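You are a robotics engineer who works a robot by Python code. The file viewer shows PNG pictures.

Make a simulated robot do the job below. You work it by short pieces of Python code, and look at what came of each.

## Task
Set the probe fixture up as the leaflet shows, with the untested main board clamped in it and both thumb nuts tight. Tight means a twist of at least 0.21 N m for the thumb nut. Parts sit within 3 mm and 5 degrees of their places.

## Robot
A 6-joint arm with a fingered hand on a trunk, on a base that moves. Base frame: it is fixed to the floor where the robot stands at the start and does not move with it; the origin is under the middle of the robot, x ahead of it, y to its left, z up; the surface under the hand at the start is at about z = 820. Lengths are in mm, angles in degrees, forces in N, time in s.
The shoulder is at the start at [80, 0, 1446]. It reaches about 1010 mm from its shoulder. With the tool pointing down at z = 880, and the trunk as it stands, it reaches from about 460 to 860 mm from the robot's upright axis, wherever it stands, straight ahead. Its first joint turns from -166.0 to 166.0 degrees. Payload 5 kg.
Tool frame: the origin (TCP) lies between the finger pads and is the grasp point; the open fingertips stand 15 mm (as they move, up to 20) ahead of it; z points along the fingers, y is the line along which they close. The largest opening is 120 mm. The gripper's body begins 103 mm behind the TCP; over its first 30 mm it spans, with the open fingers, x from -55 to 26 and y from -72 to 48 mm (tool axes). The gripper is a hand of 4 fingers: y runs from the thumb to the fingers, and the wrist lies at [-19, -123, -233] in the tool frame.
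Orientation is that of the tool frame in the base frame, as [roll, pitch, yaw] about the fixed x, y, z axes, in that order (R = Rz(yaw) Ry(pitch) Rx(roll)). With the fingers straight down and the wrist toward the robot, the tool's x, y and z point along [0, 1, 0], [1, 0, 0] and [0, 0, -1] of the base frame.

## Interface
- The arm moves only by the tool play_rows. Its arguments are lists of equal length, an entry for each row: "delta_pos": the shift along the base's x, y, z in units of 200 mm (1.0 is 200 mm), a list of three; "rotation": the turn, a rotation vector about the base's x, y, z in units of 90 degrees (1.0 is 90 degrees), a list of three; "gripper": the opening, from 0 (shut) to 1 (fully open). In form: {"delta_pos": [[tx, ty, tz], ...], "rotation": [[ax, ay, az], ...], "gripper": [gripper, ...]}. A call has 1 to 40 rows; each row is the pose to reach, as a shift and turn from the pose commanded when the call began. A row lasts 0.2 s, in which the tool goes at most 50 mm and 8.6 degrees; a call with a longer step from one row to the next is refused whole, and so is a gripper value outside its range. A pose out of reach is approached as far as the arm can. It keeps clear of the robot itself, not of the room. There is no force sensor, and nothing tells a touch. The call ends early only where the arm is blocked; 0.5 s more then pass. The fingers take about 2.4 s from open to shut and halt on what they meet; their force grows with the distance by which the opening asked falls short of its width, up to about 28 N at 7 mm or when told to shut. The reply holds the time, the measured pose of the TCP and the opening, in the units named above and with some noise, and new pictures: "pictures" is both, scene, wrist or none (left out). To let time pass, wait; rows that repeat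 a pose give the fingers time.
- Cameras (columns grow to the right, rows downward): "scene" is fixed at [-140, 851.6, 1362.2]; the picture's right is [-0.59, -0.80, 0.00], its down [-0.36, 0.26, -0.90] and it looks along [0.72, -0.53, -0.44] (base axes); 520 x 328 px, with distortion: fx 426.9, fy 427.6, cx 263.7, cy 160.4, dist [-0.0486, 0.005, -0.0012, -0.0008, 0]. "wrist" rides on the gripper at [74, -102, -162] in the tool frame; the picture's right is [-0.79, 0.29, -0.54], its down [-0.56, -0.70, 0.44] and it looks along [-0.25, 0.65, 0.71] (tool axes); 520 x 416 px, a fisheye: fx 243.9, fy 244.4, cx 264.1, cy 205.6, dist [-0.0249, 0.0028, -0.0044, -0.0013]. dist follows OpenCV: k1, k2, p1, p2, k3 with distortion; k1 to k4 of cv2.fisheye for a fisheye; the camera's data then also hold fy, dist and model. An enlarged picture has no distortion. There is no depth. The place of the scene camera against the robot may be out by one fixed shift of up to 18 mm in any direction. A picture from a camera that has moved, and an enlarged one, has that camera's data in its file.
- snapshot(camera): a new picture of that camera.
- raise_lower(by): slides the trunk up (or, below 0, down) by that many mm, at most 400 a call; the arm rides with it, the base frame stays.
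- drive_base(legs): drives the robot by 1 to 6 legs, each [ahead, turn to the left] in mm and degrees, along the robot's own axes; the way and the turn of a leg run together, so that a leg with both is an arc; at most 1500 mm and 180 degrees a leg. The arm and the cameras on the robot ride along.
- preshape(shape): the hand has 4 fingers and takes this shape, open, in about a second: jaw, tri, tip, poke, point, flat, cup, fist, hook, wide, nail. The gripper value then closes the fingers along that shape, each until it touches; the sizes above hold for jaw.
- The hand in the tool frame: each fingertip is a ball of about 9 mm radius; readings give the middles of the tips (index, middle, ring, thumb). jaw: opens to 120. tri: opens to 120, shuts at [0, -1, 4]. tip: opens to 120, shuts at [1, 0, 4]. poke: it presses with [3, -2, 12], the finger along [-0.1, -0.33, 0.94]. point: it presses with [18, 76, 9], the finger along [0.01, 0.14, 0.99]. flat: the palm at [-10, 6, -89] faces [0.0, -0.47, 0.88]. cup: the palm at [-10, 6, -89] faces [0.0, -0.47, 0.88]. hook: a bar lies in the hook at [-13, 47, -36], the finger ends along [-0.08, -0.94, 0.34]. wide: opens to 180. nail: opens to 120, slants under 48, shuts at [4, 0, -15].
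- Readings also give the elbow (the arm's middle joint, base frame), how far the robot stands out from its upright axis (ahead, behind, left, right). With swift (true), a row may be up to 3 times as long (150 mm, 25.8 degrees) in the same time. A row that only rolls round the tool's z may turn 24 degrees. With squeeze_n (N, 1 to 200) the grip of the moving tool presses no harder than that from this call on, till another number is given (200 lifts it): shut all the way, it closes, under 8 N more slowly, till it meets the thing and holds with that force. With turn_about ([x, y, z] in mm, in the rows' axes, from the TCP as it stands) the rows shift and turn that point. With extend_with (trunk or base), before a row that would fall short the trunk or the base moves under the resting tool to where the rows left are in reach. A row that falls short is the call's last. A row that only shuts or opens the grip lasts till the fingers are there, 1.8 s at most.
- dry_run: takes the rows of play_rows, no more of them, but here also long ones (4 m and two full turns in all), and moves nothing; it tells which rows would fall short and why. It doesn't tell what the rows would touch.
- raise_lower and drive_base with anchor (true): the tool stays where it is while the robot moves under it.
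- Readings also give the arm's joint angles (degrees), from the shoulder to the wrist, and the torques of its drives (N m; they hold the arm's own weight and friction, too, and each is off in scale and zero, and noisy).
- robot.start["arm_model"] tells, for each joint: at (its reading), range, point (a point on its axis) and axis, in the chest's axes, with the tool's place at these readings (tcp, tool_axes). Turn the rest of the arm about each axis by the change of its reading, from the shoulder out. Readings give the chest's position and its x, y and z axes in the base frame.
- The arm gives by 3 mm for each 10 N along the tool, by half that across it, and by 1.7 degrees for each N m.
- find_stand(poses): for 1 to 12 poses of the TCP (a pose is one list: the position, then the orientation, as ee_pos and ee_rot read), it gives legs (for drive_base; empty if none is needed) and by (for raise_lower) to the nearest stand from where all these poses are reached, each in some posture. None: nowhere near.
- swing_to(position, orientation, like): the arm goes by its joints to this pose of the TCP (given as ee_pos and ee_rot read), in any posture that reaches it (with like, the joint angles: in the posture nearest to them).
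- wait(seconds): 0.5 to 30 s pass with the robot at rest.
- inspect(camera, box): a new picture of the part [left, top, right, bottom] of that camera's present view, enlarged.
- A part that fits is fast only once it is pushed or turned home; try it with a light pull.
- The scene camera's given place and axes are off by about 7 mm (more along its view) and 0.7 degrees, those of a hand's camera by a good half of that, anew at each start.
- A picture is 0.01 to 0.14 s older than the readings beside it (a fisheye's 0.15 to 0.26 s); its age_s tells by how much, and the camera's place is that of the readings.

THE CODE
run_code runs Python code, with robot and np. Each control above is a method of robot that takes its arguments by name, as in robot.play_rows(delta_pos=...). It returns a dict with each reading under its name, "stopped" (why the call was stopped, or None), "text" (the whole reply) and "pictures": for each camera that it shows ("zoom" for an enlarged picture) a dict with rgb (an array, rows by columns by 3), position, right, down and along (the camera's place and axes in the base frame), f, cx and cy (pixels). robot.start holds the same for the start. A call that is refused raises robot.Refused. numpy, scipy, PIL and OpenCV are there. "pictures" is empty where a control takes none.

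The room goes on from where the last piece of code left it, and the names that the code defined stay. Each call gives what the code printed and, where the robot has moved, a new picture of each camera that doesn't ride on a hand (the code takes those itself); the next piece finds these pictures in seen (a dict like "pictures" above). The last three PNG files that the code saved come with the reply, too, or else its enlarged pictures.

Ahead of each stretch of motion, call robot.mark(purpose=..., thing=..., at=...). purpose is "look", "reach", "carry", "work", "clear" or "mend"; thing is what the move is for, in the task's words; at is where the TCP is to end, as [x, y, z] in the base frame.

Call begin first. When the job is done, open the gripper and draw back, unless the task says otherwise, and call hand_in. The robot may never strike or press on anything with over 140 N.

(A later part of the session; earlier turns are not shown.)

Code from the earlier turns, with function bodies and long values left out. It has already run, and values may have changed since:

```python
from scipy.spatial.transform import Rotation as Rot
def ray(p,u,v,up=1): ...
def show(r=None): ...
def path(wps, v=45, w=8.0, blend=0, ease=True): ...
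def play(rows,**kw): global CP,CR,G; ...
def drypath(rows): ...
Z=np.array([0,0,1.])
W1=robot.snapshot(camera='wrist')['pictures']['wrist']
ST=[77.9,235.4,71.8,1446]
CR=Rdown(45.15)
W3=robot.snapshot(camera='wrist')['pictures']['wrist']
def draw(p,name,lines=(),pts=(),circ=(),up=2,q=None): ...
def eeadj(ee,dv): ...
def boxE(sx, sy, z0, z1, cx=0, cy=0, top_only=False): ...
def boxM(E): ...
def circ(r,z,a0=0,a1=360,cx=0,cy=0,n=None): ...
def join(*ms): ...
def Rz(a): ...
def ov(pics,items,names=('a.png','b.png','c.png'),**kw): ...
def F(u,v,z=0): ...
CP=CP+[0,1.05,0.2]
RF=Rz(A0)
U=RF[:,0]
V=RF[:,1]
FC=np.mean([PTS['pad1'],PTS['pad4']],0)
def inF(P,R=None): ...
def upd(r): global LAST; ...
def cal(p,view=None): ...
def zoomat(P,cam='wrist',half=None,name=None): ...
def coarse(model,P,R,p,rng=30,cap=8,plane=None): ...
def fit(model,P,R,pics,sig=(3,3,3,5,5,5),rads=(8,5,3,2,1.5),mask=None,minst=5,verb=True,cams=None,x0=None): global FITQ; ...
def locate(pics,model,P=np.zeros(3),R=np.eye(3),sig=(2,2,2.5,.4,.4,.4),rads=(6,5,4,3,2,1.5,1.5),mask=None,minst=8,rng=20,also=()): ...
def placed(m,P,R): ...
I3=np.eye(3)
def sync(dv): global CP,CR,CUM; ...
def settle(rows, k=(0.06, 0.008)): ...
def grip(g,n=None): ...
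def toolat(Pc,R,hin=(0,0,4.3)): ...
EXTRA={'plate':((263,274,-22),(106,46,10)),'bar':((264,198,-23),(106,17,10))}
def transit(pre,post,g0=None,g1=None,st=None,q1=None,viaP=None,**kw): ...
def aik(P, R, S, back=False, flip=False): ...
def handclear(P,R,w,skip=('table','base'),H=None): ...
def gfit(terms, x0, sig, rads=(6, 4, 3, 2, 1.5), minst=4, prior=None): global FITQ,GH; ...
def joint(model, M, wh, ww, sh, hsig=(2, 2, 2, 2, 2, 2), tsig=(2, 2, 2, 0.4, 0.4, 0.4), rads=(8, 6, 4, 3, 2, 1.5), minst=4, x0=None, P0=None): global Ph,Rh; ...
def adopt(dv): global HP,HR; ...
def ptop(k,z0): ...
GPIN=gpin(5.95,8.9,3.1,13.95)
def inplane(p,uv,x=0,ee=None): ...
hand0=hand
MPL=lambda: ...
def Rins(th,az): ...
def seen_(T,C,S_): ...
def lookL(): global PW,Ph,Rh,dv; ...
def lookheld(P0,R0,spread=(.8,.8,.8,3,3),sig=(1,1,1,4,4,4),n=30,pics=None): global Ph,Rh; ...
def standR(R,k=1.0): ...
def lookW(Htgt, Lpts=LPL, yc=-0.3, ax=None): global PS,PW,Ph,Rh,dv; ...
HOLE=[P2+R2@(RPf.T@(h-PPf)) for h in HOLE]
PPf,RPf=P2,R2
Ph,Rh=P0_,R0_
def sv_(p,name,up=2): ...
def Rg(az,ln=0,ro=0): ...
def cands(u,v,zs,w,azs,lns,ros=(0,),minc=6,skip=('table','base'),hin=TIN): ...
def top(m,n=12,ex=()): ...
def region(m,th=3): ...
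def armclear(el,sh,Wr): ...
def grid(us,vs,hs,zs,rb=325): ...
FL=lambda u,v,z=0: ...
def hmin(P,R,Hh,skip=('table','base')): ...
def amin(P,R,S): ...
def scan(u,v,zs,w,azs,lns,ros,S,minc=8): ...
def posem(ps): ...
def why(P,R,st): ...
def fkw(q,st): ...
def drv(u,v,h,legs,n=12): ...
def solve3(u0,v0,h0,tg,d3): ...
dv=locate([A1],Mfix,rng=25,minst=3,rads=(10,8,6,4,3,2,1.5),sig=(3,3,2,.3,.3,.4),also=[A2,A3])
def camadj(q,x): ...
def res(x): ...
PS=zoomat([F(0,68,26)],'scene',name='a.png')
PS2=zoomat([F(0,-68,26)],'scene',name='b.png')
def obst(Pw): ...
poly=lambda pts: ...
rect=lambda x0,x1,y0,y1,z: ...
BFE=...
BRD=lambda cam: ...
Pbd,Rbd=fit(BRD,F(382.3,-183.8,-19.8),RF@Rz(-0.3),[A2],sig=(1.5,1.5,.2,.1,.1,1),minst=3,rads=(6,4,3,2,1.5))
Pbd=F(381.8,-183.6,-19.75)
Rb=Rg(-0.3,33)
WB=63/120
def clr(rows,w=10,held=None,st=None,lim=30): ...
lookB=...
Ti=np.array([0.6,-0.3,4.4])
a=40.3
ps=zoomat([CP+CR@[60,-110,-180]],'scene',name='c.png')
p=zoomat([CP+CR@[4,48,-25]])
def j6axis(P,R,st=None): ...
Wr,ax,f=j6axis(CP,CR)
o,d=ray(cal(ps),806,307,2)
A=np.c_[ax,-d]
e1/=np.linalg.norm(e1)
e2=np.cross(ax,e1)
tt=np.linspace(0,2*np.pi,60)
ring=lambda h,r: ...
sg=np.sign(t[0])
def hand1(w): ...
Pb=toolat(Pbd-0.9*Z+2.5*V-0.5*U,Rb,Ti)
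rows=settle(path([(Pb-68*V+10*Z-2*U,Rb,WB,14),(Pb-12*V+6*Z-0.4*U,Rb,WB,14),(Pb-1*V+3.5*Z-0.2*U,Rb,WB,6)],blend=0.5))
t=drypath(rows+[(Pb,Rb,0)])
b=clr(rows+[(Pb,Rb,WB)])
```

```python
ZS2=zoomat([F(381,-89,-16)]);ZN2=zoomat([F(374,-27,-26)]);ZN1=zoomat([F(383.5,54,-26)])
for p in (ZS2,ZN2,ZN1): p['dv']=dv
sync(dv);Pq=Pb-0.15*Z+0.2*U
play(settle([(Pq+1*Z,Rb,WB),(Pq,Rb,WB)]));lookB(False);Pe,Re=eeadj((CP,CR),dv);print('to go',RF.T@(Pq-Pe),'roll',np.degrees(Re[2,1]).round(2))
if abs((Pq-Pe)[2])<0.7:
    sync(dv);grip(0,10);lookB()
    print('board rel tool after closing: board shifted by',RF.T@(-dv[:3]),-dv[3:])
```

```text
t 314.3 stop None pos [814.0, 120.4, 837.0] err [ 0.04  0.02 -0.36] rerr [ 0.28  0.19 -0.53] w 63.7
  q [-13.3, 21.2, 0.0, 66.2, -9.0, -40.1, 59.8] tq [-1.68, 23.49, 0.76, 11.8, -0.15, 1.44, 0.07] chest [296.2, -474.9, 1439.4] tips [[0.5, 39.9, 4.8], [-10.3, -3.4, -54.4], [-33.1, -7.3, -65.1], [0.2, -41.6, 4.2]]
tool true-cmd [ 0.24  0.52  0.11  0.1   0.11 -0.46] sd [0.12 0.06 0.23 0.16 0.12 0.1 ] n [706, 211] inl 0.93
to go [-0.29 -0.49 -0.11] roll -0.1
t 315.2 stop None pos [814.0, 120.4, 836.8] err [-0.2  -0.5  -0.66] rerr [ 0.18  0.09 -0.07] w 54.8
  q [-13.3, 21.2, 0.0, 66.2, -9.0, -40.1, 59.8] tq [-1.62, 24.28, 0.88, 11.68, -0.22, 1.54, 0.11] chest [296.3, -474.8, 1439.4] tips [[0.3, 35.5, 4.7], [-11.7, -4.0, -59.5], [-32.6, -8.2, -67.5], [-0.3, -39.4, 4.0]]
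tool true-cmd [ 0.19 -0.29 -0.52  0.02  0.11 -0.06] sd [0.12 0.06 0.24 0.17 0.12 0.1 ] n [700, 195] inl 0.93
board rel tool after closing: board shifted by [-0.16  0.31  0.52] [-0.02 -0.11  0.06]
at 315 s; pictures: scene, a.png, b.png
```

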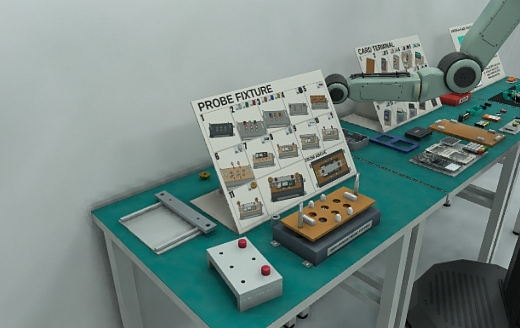

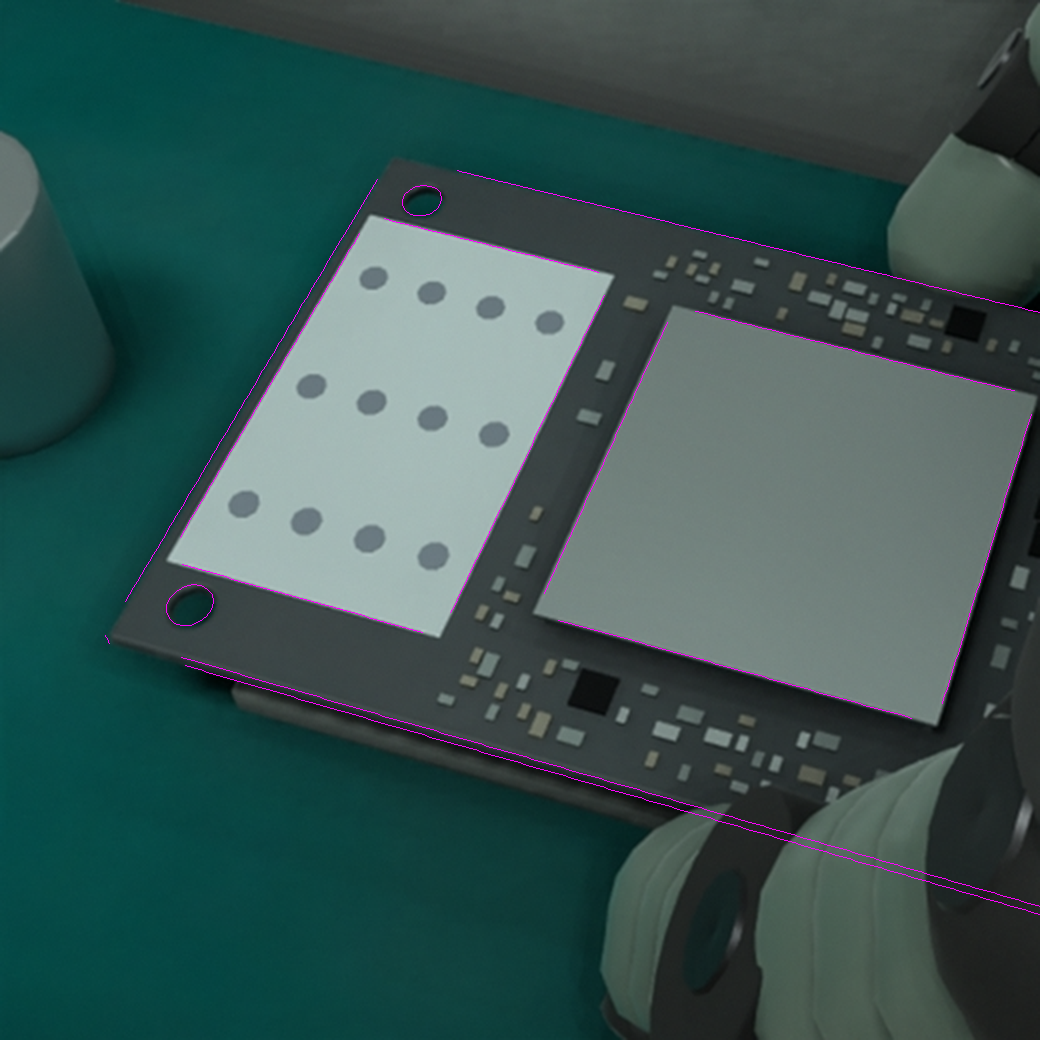

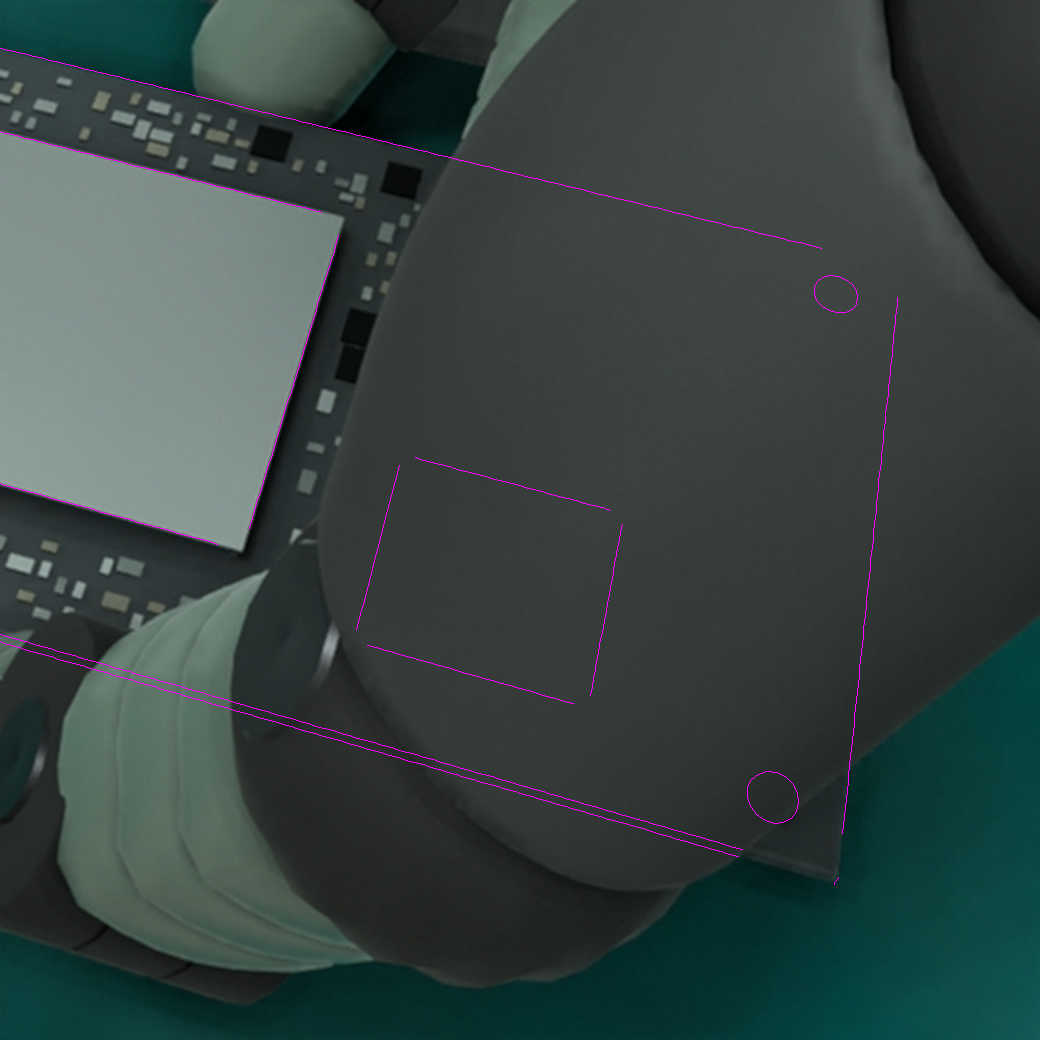

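```python
sync(dv);HP=CR.T@(Pbd-CP);HR=CR.T@Rbd;HPb0,HRb0=HP.copy(),HR.copy();Pl=CP.copy()
BOUT=boxM(boxE(59.8,127.6,-1.6,0,cy=-0.2));BRD=lambda cam:BFE+BOUT(cam)
def boardInHand(show_=True):
    global B1,B2,HP,HR
    P,R=CP+CR@HP,CR@HR;B1=zoomat([P+R@[a,b,0] for a in(-30,30) for b in(0,64)]);B2=zoomat([P+R@[a,b,0] for a in(-30,30) for b in(0,-64)])
    x0=np.r_[coarse(BRD,P,R,B1,rng=14)-P,0,0,0]
    P2,R2=fit(BRD,P,R,[B1,B2],sig=(1.5,1.5,1.5,4,4,3),minst=3,rads=(12,8,6,4,3,2,1.5,1.5),x0=x0,verb=False);HP=CR.T@(P2-CP);HR=CR.T@R2
    print('slip in board axes',HRb0.T@(HP-HPb0),'turn',Rot.from_matrix(HRb0.T@HR).as_rotvec(degrees=True),FITQ)
    if show_: ov([B1],[(BRD,P2,R2)],names=['c.png'])
robot.mark(purpose='carry',thing='main board',at=[float(x) for x in F(0,0,31)])
play(settle([(Pl+2.5*Z,CR,0),(Pl+6*Z-1*V+0.5*U,CR,0),(Pl+7*Z-6*V+1*U,CR,0)]));boardInHand()
```

```text
t 316.4 stop None pos [815.5, 114.7, 842.6] err [-0.5  -0.04 -1.34] rerr [ 0.16 -0.02 -0.01] w 55.0
  q [-12.7, 20.5, 0.0, 68.4, -8.1, -41.5, 58.6] tq [-2.02, 24.67, 0.95, 11.74, -0.2, 1.57, 0.16] chest [296.3, -474.6, 1439.4] tips [[0.6, 35.1, 5.6], [-11.4, -2.7, -68.9], [-33.0, -6.0, -77.1], [-0.3, -38.1, 2.5]]
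slip in board axes [0.21 0.04 0.66] turn [ 3.59 -0.13  0.49] sd [0.11 0.06 0.21 0.18 0.12 0.1 ] n [688, 192] inl 0.93
at 316 s; pictures: scene, c.png
```

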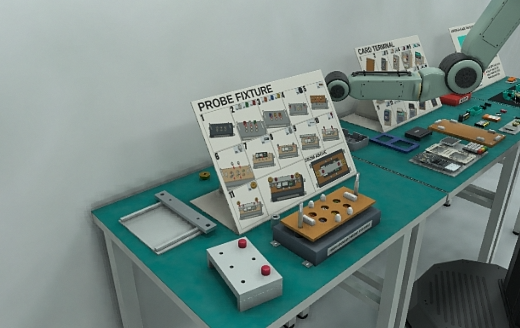

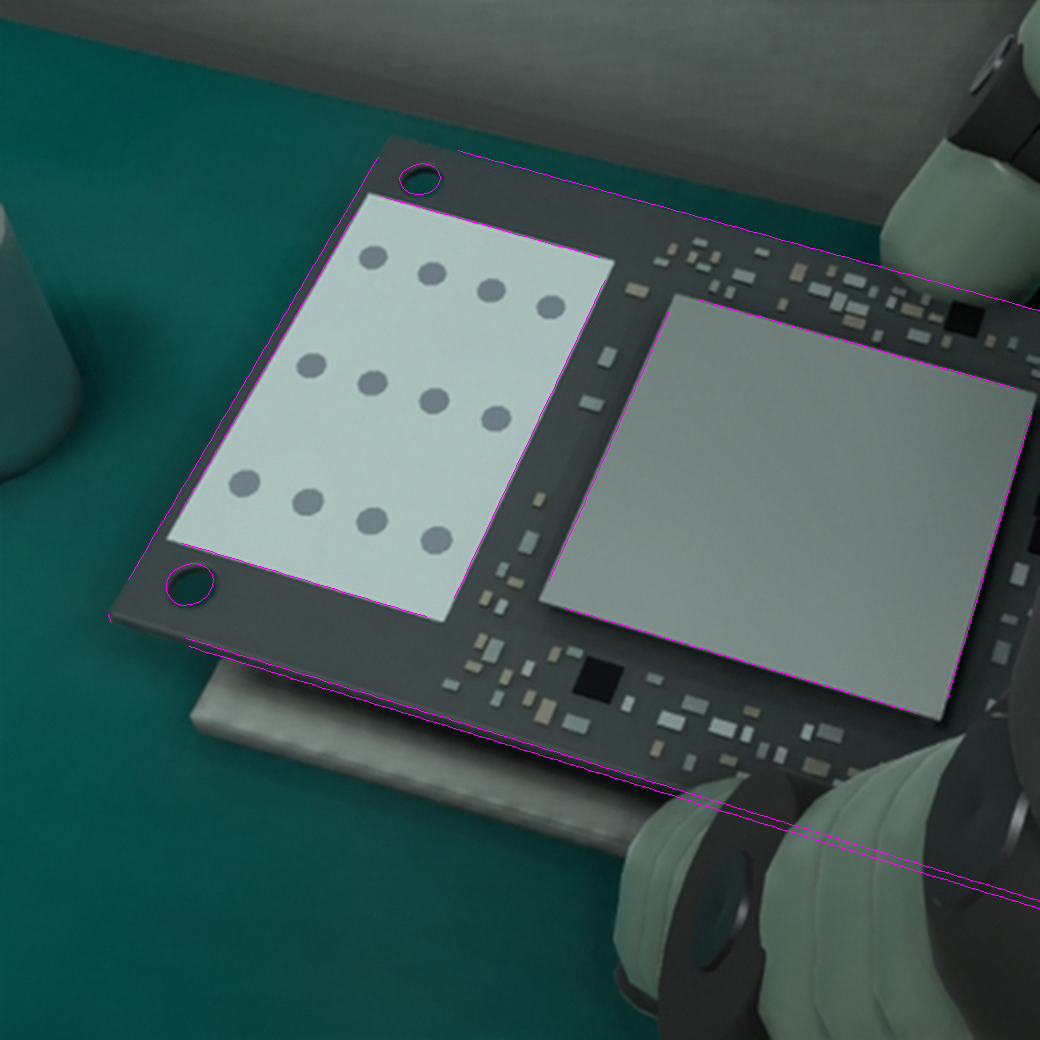

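```python
r=robot.wait(seconds=0.5);upd(r);show();boardInHand();print(Rot.from_matrix(RF.T@CR@HR).as_rotvec(degrees=True),inF(CP+CR@HP))
```

```text
t 316.9 stop None pos [815.4, 114.9, 842.8] err [-0.6   0.16 -1.14] rerr [ 0.16 -0.02 -0.01] w 55.0
  q [-12.7, 20.5, 0.0, 68.4, -8.1, -41.5, 58.6] tq [-1.79, 24.45, 0.73, 11.7, -0.09, 1.49, 0.13] chest [296.3, -474.7, 1439.4] tips [[0.6, 35.1, 5.6], [-11.4, -2.7, -68.9], [-33.7, -4.8, -78.7], [-0.3, -38.1, 2.5]]
slip in board axes [0.22 0.05 0.63] turn [ 3.69 -0.15  0.49] sd [0.11 0.06 0.21 0.18 0.12 0.1 ] n [685, 199] inl 0.93
[ 3.71 -0.21  0.25] uvz [ 383.02 -189.55  -12.12]
at 317 s; pictures: scene, c.png
```

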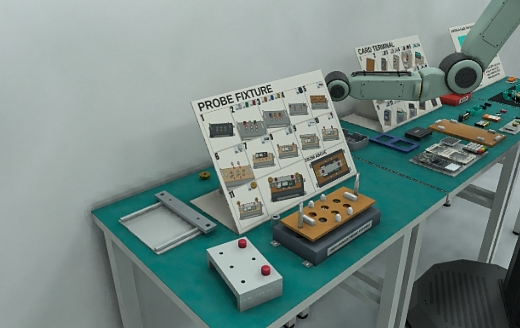

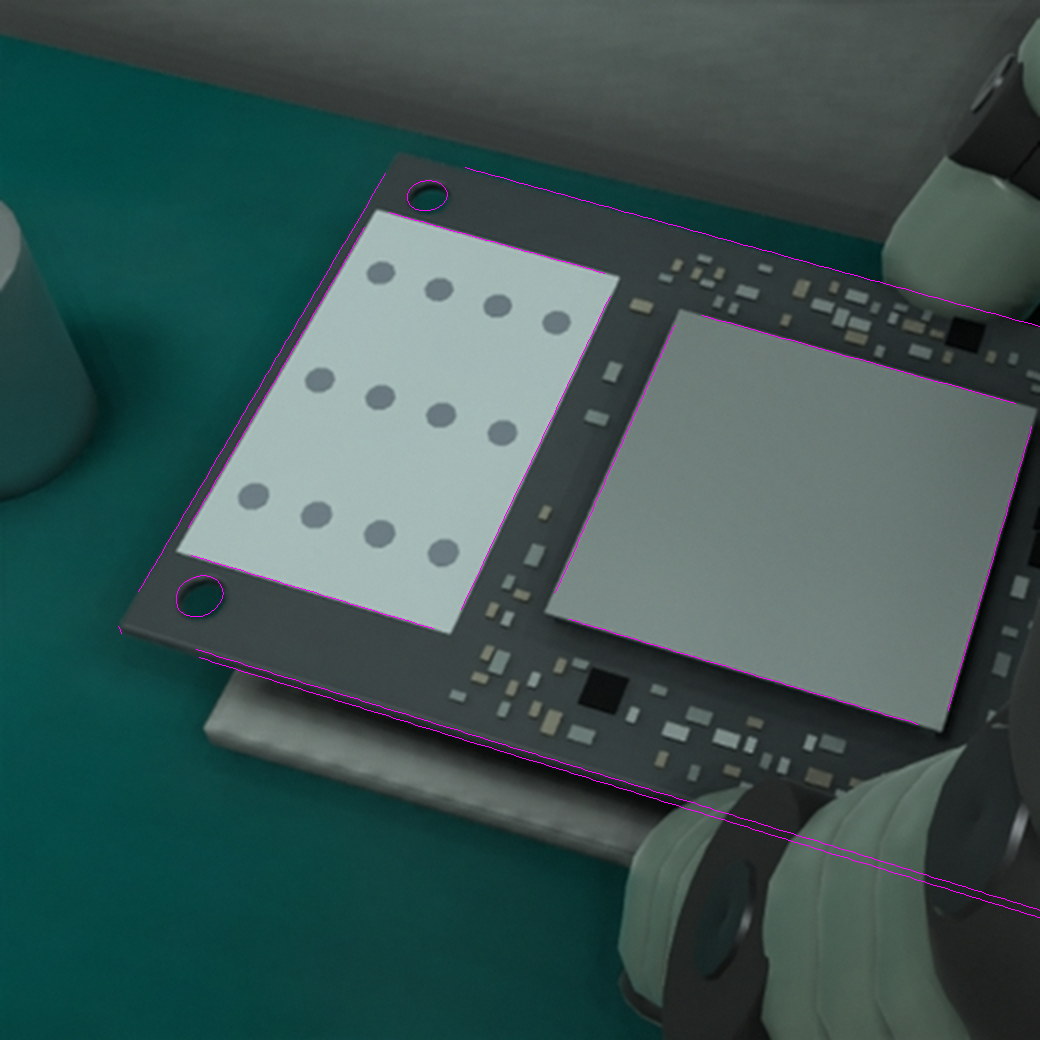

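```python
EXTRA['bstand']=((381.5,-184,-27.3),(29,58,6));EXTRA['stopL']=((0,67.8,25.5),(15,4.5,6));EXTRA['stopR']=((0,-70.2,25.5),(15,4.5,6))
NC=PPf+RPf@[0,0,0];print(inF(NC));RN=RPf@Rz(-90)
Hb=np.array([np.r_[HP+HR@[a,b,0.5],3] for a in(-28,0,28) for b in np.linspace(-62,62,7)])
def boardat(z,d=np.zeros(3),tilt=0):
    Rt=RN@Rot.from_rotvec([np.radians(tilt),0,0]).as_matrix();R=Rt@HR.T;return NC+d+(z+1.6)*Z+0.2*V-R@HP,R
Pf,Rf=boardat(9);print('at release',{k:v for k,v in handclear(Pf,Rf,57,skip=()).items() if v<25},why(Pf,Rf,ST))
P1,R1=boardat(22)
c0=CP.copy();pre=[(c0+1*Z-30*V+0.5*U,CR,0,16),(c0+4*Z-72*V,CR,0,22),(c0+30*Z-118*V-8*U,CR,0,32)]
rows=settle(transit(pre,[(P1+50*Z,R1,0,30),(P1,R1,0,16)],w=57,held=Hb,margin=24,keepup=0.6,viaP=[(toolat(F(300,-470,60),Rg(0,30)),Rg(0,30)),(toolat(F(-40,-330,140),Rf),Rf)]))
t=drypath(rows);print(len(rows),t);b=clr(rows,w=57,held=Hb)
for P_,R_,g in rows[::2]: print(inF(P_+R_@HP),Rot.from_matrix(RF.T@R_@HR).as_rotvec(degrees=True).round(0))
```

```text
uvz [-0.11 -0.91 20.1 ]
at release {'postR': 12.1, 'base': 18.7, 'plateF': -1.3, 'stopR': 14.5, 'pinF0': 2.7, 'pinF1': 3.5, 'pinF2': 0.4, 'pinF3': 1.3} postR 152@20 q[-60  26  69 -40 -71 107]
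plan cost 483.9 lim 0.0 len 646.0 {'leaf': 23.3, 'postR': 23.3, 'next': 19.0}
27 every row is in reach
{'leaf': (7.7, 2, 88), 'wall': (1.0, 2, 9), 'leafsup': (25.6, 0, 85), 'postR': (18.0, 26, 59), 'table': (9.4, 0, 15), 'plateF': (11.7, 26, 15), 'stopR': (26.5, 26, 54), 'pinF0': (7.9, 26, 0), 'pinF1': (5.3, 25, 0), 'pinF2': (8.0, 26, 16), 'pinF3': (3.6, 26, 15), 'next': (26.9, 5, 54), 'bstand': (-0.1, 0, 15), 'H:leaf': (19.6, 11, 20), 'H:postL': (23.4, 22, 13), 'H:postR': (20.7, 20, 7), 'H:table': (14.7, 0, 0), 'H:plateF': (21.2, 26, 0), 'H:stopL': (9.9, 26, 13), 'H:stopR': (10.0, 26, 7), 'H:pinF0': (7.5, 26, 16), 'H:pinF1': (7.6, 26, 18), 'H:pinF2': (7.5, 26, 2), 'H:pinF3': (7.5, 26, 4), 'H:next': (11.2, 6, 0), 'H:sleeve2': (29.5, 0, 13), 'H:bstand': (4.0, 0, 1)}
uvz [ 383.14 -197.09  -11.87] [ 4. -0.  0.]
uvz [ 383.37 -231.36  -10.27] [ 4. -0.  0.]
uvz [ 380.3  -277.11    0.72] [ 4. -0.  0.]
uvz [ 343.04 -323.94   28.86] [ 4. -0. -0.]
uvz [ 268.75 -352.04   64.26] [ 4. -0. -0.]
uvz [ 195.68 -358.95  110.18] [ 3. -0.  0.]
uvz [ 136.62 -311.49  141.26] [3. 1. 2.]
uvz [ 102.33 -231.45  141.37] [2. 1. 2.]
uvz [  68.84 -151.12  133.86] [2. 1. 1.]
uvz [ 32.44 -72.86 120.79] [1. 1. 1.]
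uvz [ 3.22 -8.75 96.89] [0. 0. 0.]
uvz [-0.11 -0.71 66.77] [ 0. -0. -0.]
uvz [-0.11 -0.71 44.16] [ 0. -0. -0.]
uvz [-0.11 -0.71 43.7 ] [ 0. -0. -0.]
at 317 s; pictures: scene
```

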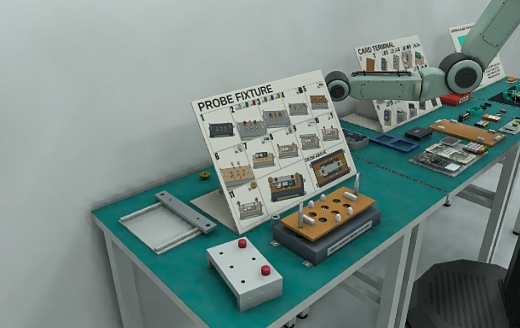

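```python
P1,R1=boardat(26)
rows=settle(transit(pre,[(P1+48*Z,R1,0,30),(P1,R1,0,16)],w=57,held=Hb,margin=26,keepup=0.6,viaP=[(toolat(F(300,-470,70),Rg(0,30)),Rg(0,30)),(toolat(F(-40,-330,140),Rf),Rf)]))
t=drypath(rows);print(len(rows),t);b=clr(rows,w=57,held=Hb,lim=20)
def lookBoard():
    global PS,PS2,dv,Ph,Rh,W1,W2
    boardInHand(False);P,R=CP+CR@HP,CR@HR
    W1=zoomat([F(-45,105,20),F(0,92,20),F(0,92,70)]);W2=zoomat([F(45,105,20),F(0,92,20),F(45,60,20)]);W3=zoomat([F(-45,100,20),F(-45,20,20),F(-36,19,34)])
    M=join(MPL(),placed(ptop('L',58.5),FC,RF),placed(GPIN,HOLE[3],I3))
    dv=locate([W1,W2,W3],M,rng=24,minst=4,rads=(10,8,6,4,3,2,1.5,1.5),also=[B1,B2]);Pe,Re=eeadj((CP,CR),dv);Ph,Rh=Pe+Re@HP,Re@HR
    print('wrist: board - nest',(RN.T@(Ph-NC)-[0,0.2,1.6]).round(2),Rot.from_matrix(RN.T@Rh).as_rotvec(degrees=True).round(2))
    PS=zoomat([Ph+Rh@[0,40,0]],'scene');PS2=zoomat([Ph+Rh@[0,-30,0]],'scene')
    P2,R2=fit(BRD,Ph,Rh,[PS,PS2],sig=(.7,.7,.7,.7,.7,.7),minst=4,rads=(4,3,2,1.5),verb=False);print('scene: board - nest',(RN.T@(P2-NC)-[0,0.2,1.6]).round(2),Rot.from_matrix(RN.T@R2).as_rotvec(degrees=True).round(2),FITQ)
    it=[(BRD,Ph,Rh),(M,np.zeros(3),I3)];ov([PS,PS2,W3],it)
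if 'every' in t and b['H:postR'][0]>14 and b['postR'][0]>12 and b['H:leaf'][0]>14:
    play(rows);lookBoard()
```

```text
plan cost 489.2 lim 0.0 len 649.0 {'leaf': 25.2, 'postR': 25.3, 'next': 19.4}
27 every row is in reach
{'leaf': (7.7, 2, 88), 'wall': (1.0, 2, 9), 'postR': (19.1, 26, 58), 'table': (9.4, 0, 15), 'plateF': (15.7, 26, 15), 'pinF0': (9.8, 26, 0), 'pinF1': (7.6, 26, 0), 'pinF2': (10.3, 26, 15), 'pinF3': (6.2, 26, 15), 'bstand': (-0.1, 0, 15), 'H:table': (14.7, 0, 0), 'H:stopL': (13.8, 26, 13), 'H:stopR': (14.0, 26, 7), 'H:pinF0': (11.4, 26, 16), 'H:pinF1': (11.5, 26, 18), 'H:pinF2': (11.4, 26, 2), 'H:pinF3': (11.4, 26, 4), 'H:next': (11.2, 6, 0), 'H:bstand': (4.0, 0, 1)}
t 322.5 stop None pos [415.5, 263.3, 903.5] err [-0.13 -0.38 -0.28] rerr [ 0.27 -0.12  0.32] w 54.4
  q [-60.2, 25.5, 0.0, 72.3, -39.1, -73.4, 104.4] tq [-2.05, 25.9, 0.74, 11.21, -1.36, 0.65, 0.13] chest [296.1, -474.7, 1439.4] tips [[0.6, 35.1, 5.6], [-11.4, -2.7, -68.9], [-33.7, -4.8, -78.7], [1.1, -38.2, 2.8]]
slip in board axes [0.48 0.57 0.44] turn [ 7.66  0.65 -0.24] sd [0.1  0.05 0.19 0.18 0.12 0.1 ] n [679, 202] inl 0.93
tool true-cmd [ 0.09 -0.68  1.13 -0.45 -0.2   0.13] sd [0.1  0.09 0.21 0.07 0.08 0.05] n [240, 177, 298] inl 0.90
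wrist: board - nest [ 0.3  -0.19 26.9 ] [ 3.51  0.61 -0.63]
scene: board - nest [ 0.71  0.67 26.  ] [3.93 0.11 0.48] sd [0.41 0.43 0.34 0.07 0.11 0.13] n [768, 785] inl 0.76
at 323 s; pictures: scene, a.png, b.png, c.png
```

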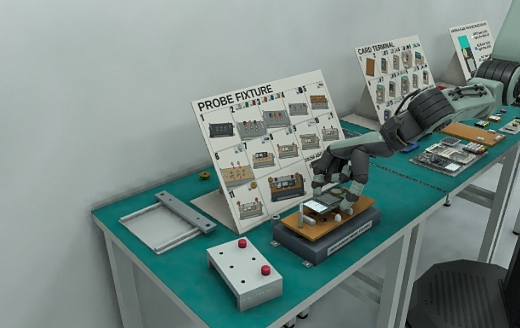

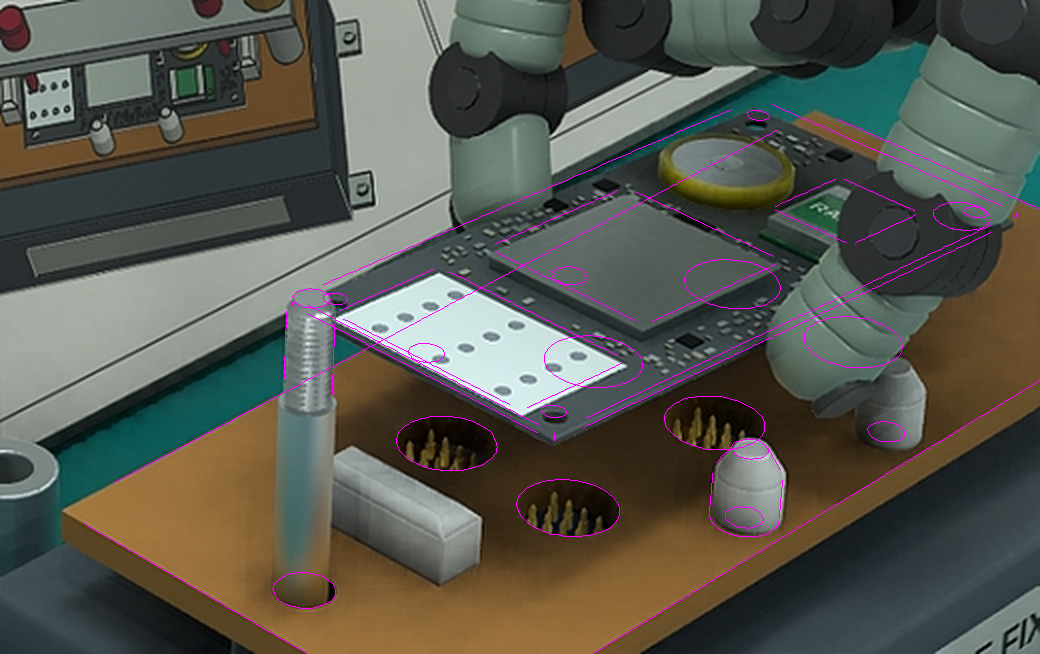

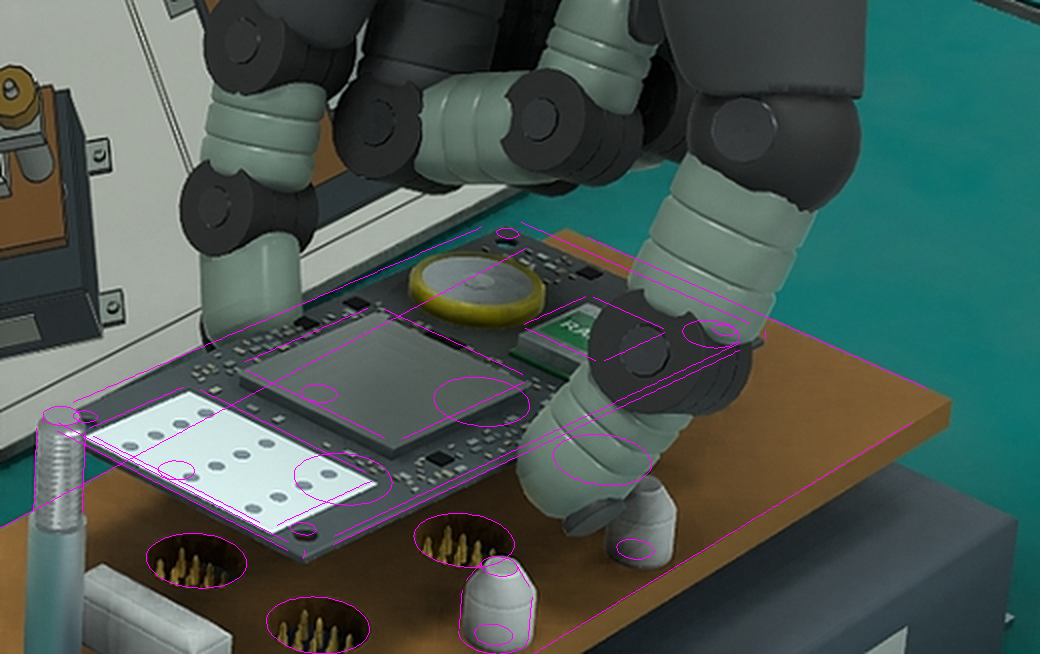

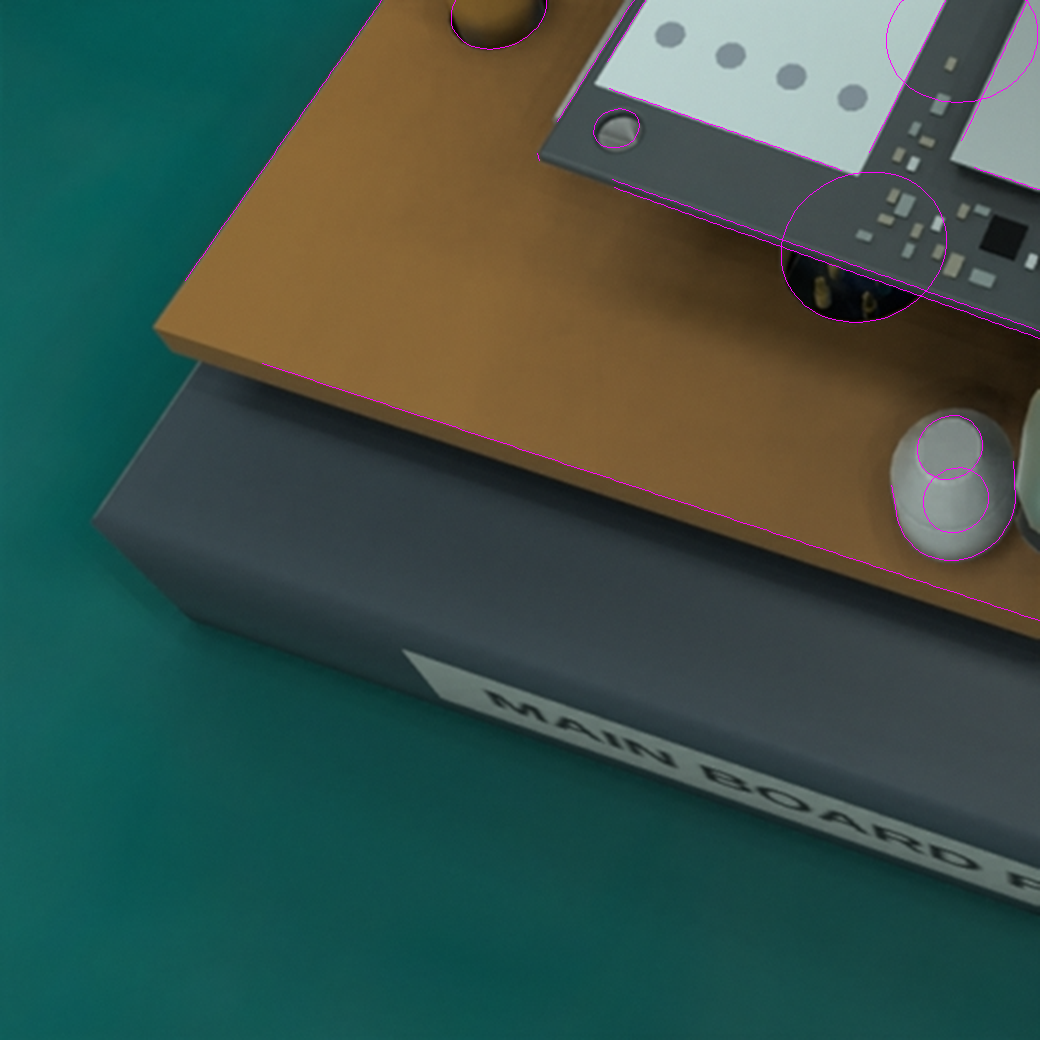

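```python
def lookBoard():
    global PS,PS2,dv,Ph,Rh,W1,W2,W3,B1,B2
    P,R=CP+CR@HP,CR@HR;B1=zoomat([P+R@[a,b,0] for a in(-30,30) for b in(0,64)]);B2=zoomat([P+R@[a,b,0] for a in(-30,30) for b in(0,-64)])
    W1=zoomat([F(-45,105,20),F(0,92,20),F(0,92,70)]);W2=zoomat([F(45,105,20),F(0,92,20),F(45,60,20)]);W3=zoomat([F(-45,100,20),F(-45,20,20),F(-36,19,34)]);W4=zoomat([F(-45,-105,20),F(-45,-40,20)])
    PS=zoomat([P+R@[0,40,0]],'scene');PS2=zoomat([P+R@[0,-30,0]],'scene')
    Mo=join(placed(boxM(boxE(210,90,-6,0)),PPf,RPf),placed(ptop('L',58.5),FC,RF),placed(GPIN,HOLE[3],I3),lambda cam:[circ(5.3,0,cx=91.9)@RPf.T+PPf])
    dv=joint(BRD,Mo,[B1,B2,W3],[W1,W2,W3,W4],[PS,PS2],hsig=(1,1,1,2,2,2),rads=(14,10,8,6,4,3,2,1.5,1.5),minst=3)
    print('board - nest',(RN.T@(Ph-NC)-[0,0.2,1.6]).round(2),Rot.from_matrix(RN.T@Rh).as_rotvec(degrees=True).round(2))
    ov([PS,W3,W1],[(BRD,Ph,Rh),(Mo,np.zeros(3),I3)])
lookBoard()
```

```text
tool [ 0.43 -0.39 -0.38 -0.05 -0.25  0.24] in hand [ 0.01 -0.06 -0.01  0.15  0.07  0.05] sd [0.04 0.05 0.12 0.06 0.06 0.02 0.04 0.06 0.12 0.07 0.07 0.06] n [681, 198, 259, 262, 144, 379, 195, 822, 832] inl 0.88
seen uvz [ 0.5  -0.63 47.11] rot [ 3.97  0.64 -0.57]
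board - nest [ 0.62  0.08 25.41] [ 3.97  0.68 -0.48]
at 323 s; pictures: a.png, b.png, c.png
```

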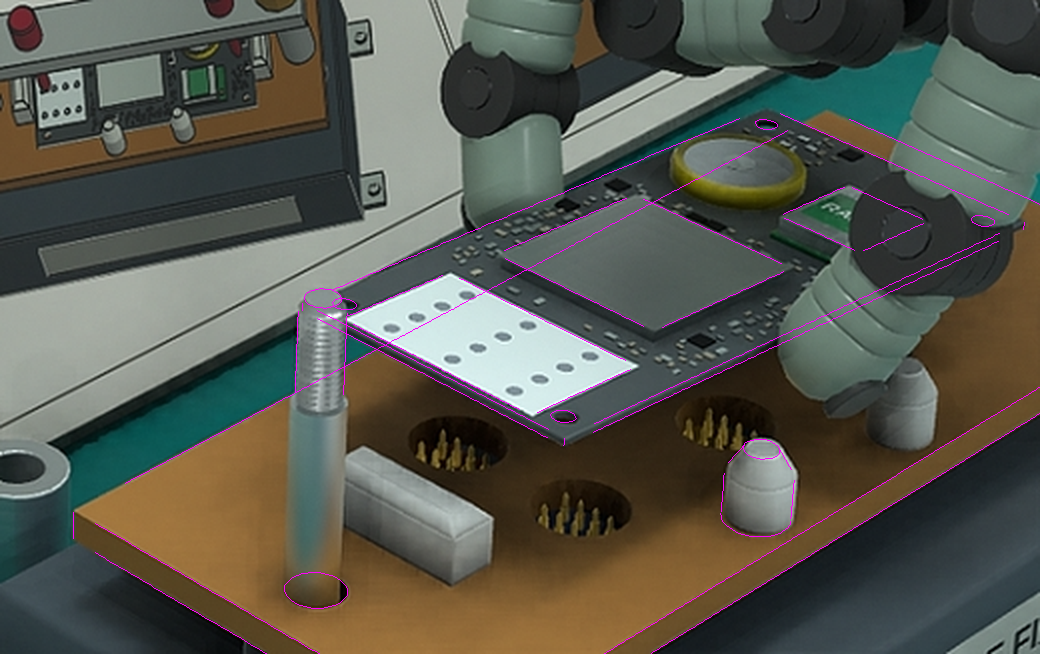

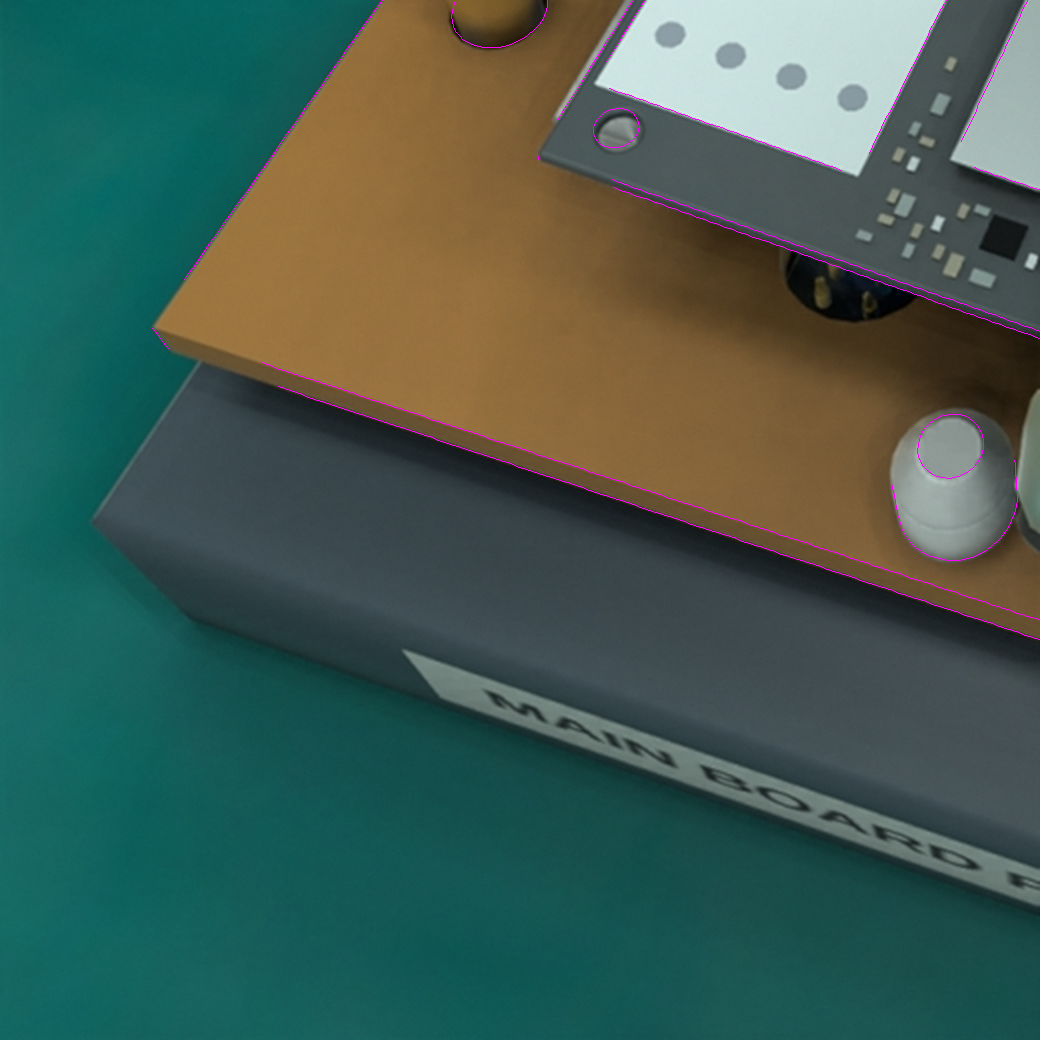

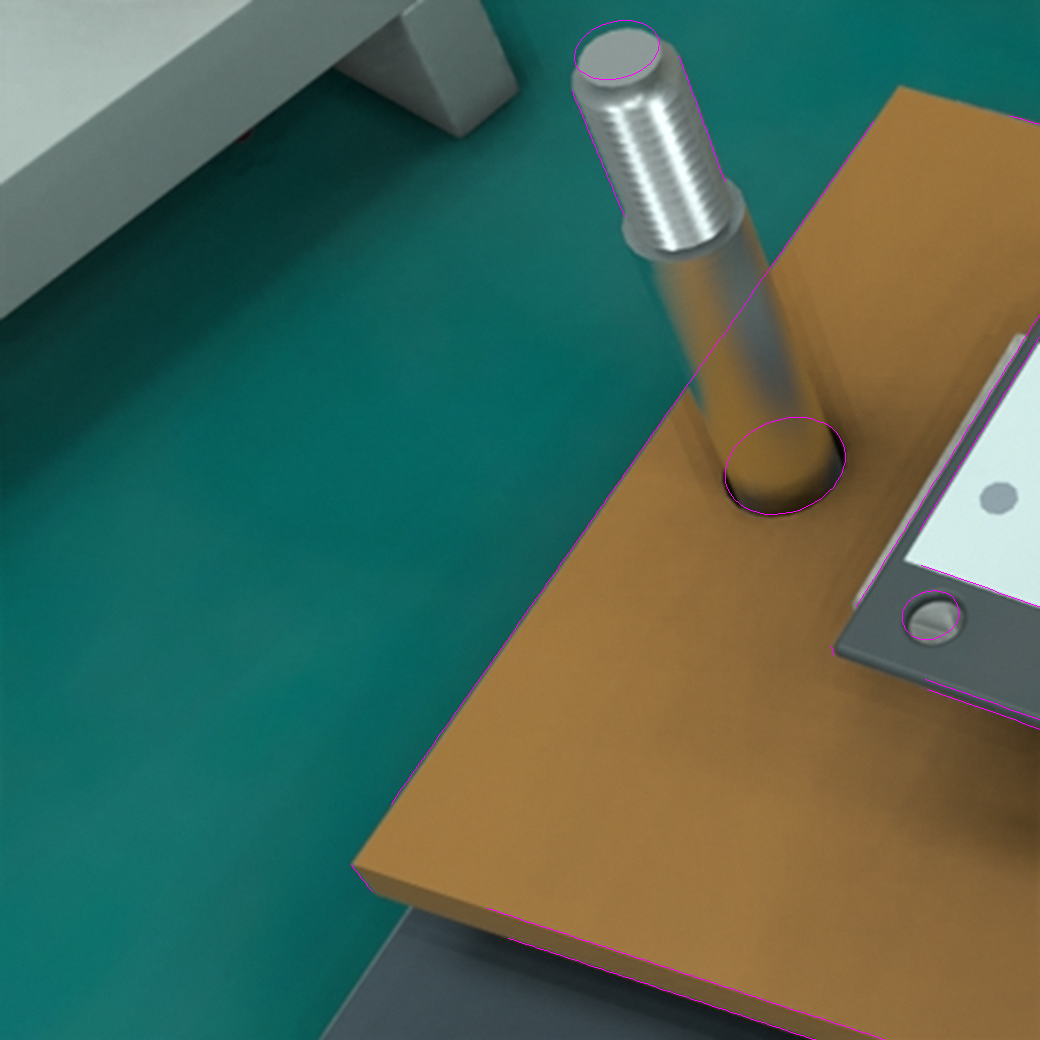

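```python
adopt(dv);Pa,Ra=boardat(21,tilt=0.5);Pq,Rq=boardat(15.5,tilt=-0.5)
print({k:v for k,v in handclear(Pq,Rq,57,skip=()).items() if v<15})
play(settle([(Pa,Ra,0),(Pq+1.5*Z,Rq,0),(Pq,Rq,0)]));lookBoard()
```

```text
{'plateF': 4.7, 'pinF0': 5.7, 'pinF1': 3.8, 'pinF2': 3.5, 'pinF3': 2.4}
t 323.6 stop None pos [414.6, 263.0, 892.4] err [-0.85 -0.27 -1.13] rerr [ 0.29  0.04 -0.01] w 54.2
  q [-60.5, 27.9, 0.0, 67.9, -39.5, -75.2, 102.6] tq [-1.52, 26.24, 0.78, 11.19, -1.27, 0.52, 0.06] chest [296.1, -474.4, 1439.4] tips [[0.5, 35.7, 4.8], [-11.4, -2.7, -68.9], [-33.7, -4.8, -78.7], [1.1, -38.2, 2.8]]
tool [-0.03 -0.43 -0.72 -0.11 -0.19 -0.2 ] in hand [-0.2  -0.08  0.14  0.14 -0.01  0.11] sd [0.02 0.04 0.05 0.04 0.05 0.02 0.03 0.04 0.06 0.08 0.06 0.06] n [677, 193, 318, 232, 181, 393, 231, 847, 818] inl 0.89
seen uvz [-0.25 -1.25 36.27] rot [-0.63 -0.04 -0.33]
board - nest [-0.14 -0.55 14.57] [-0.64 -0.01 -0.25]
at 324 s; pictures: scene, a.png, b.png, c.png
```

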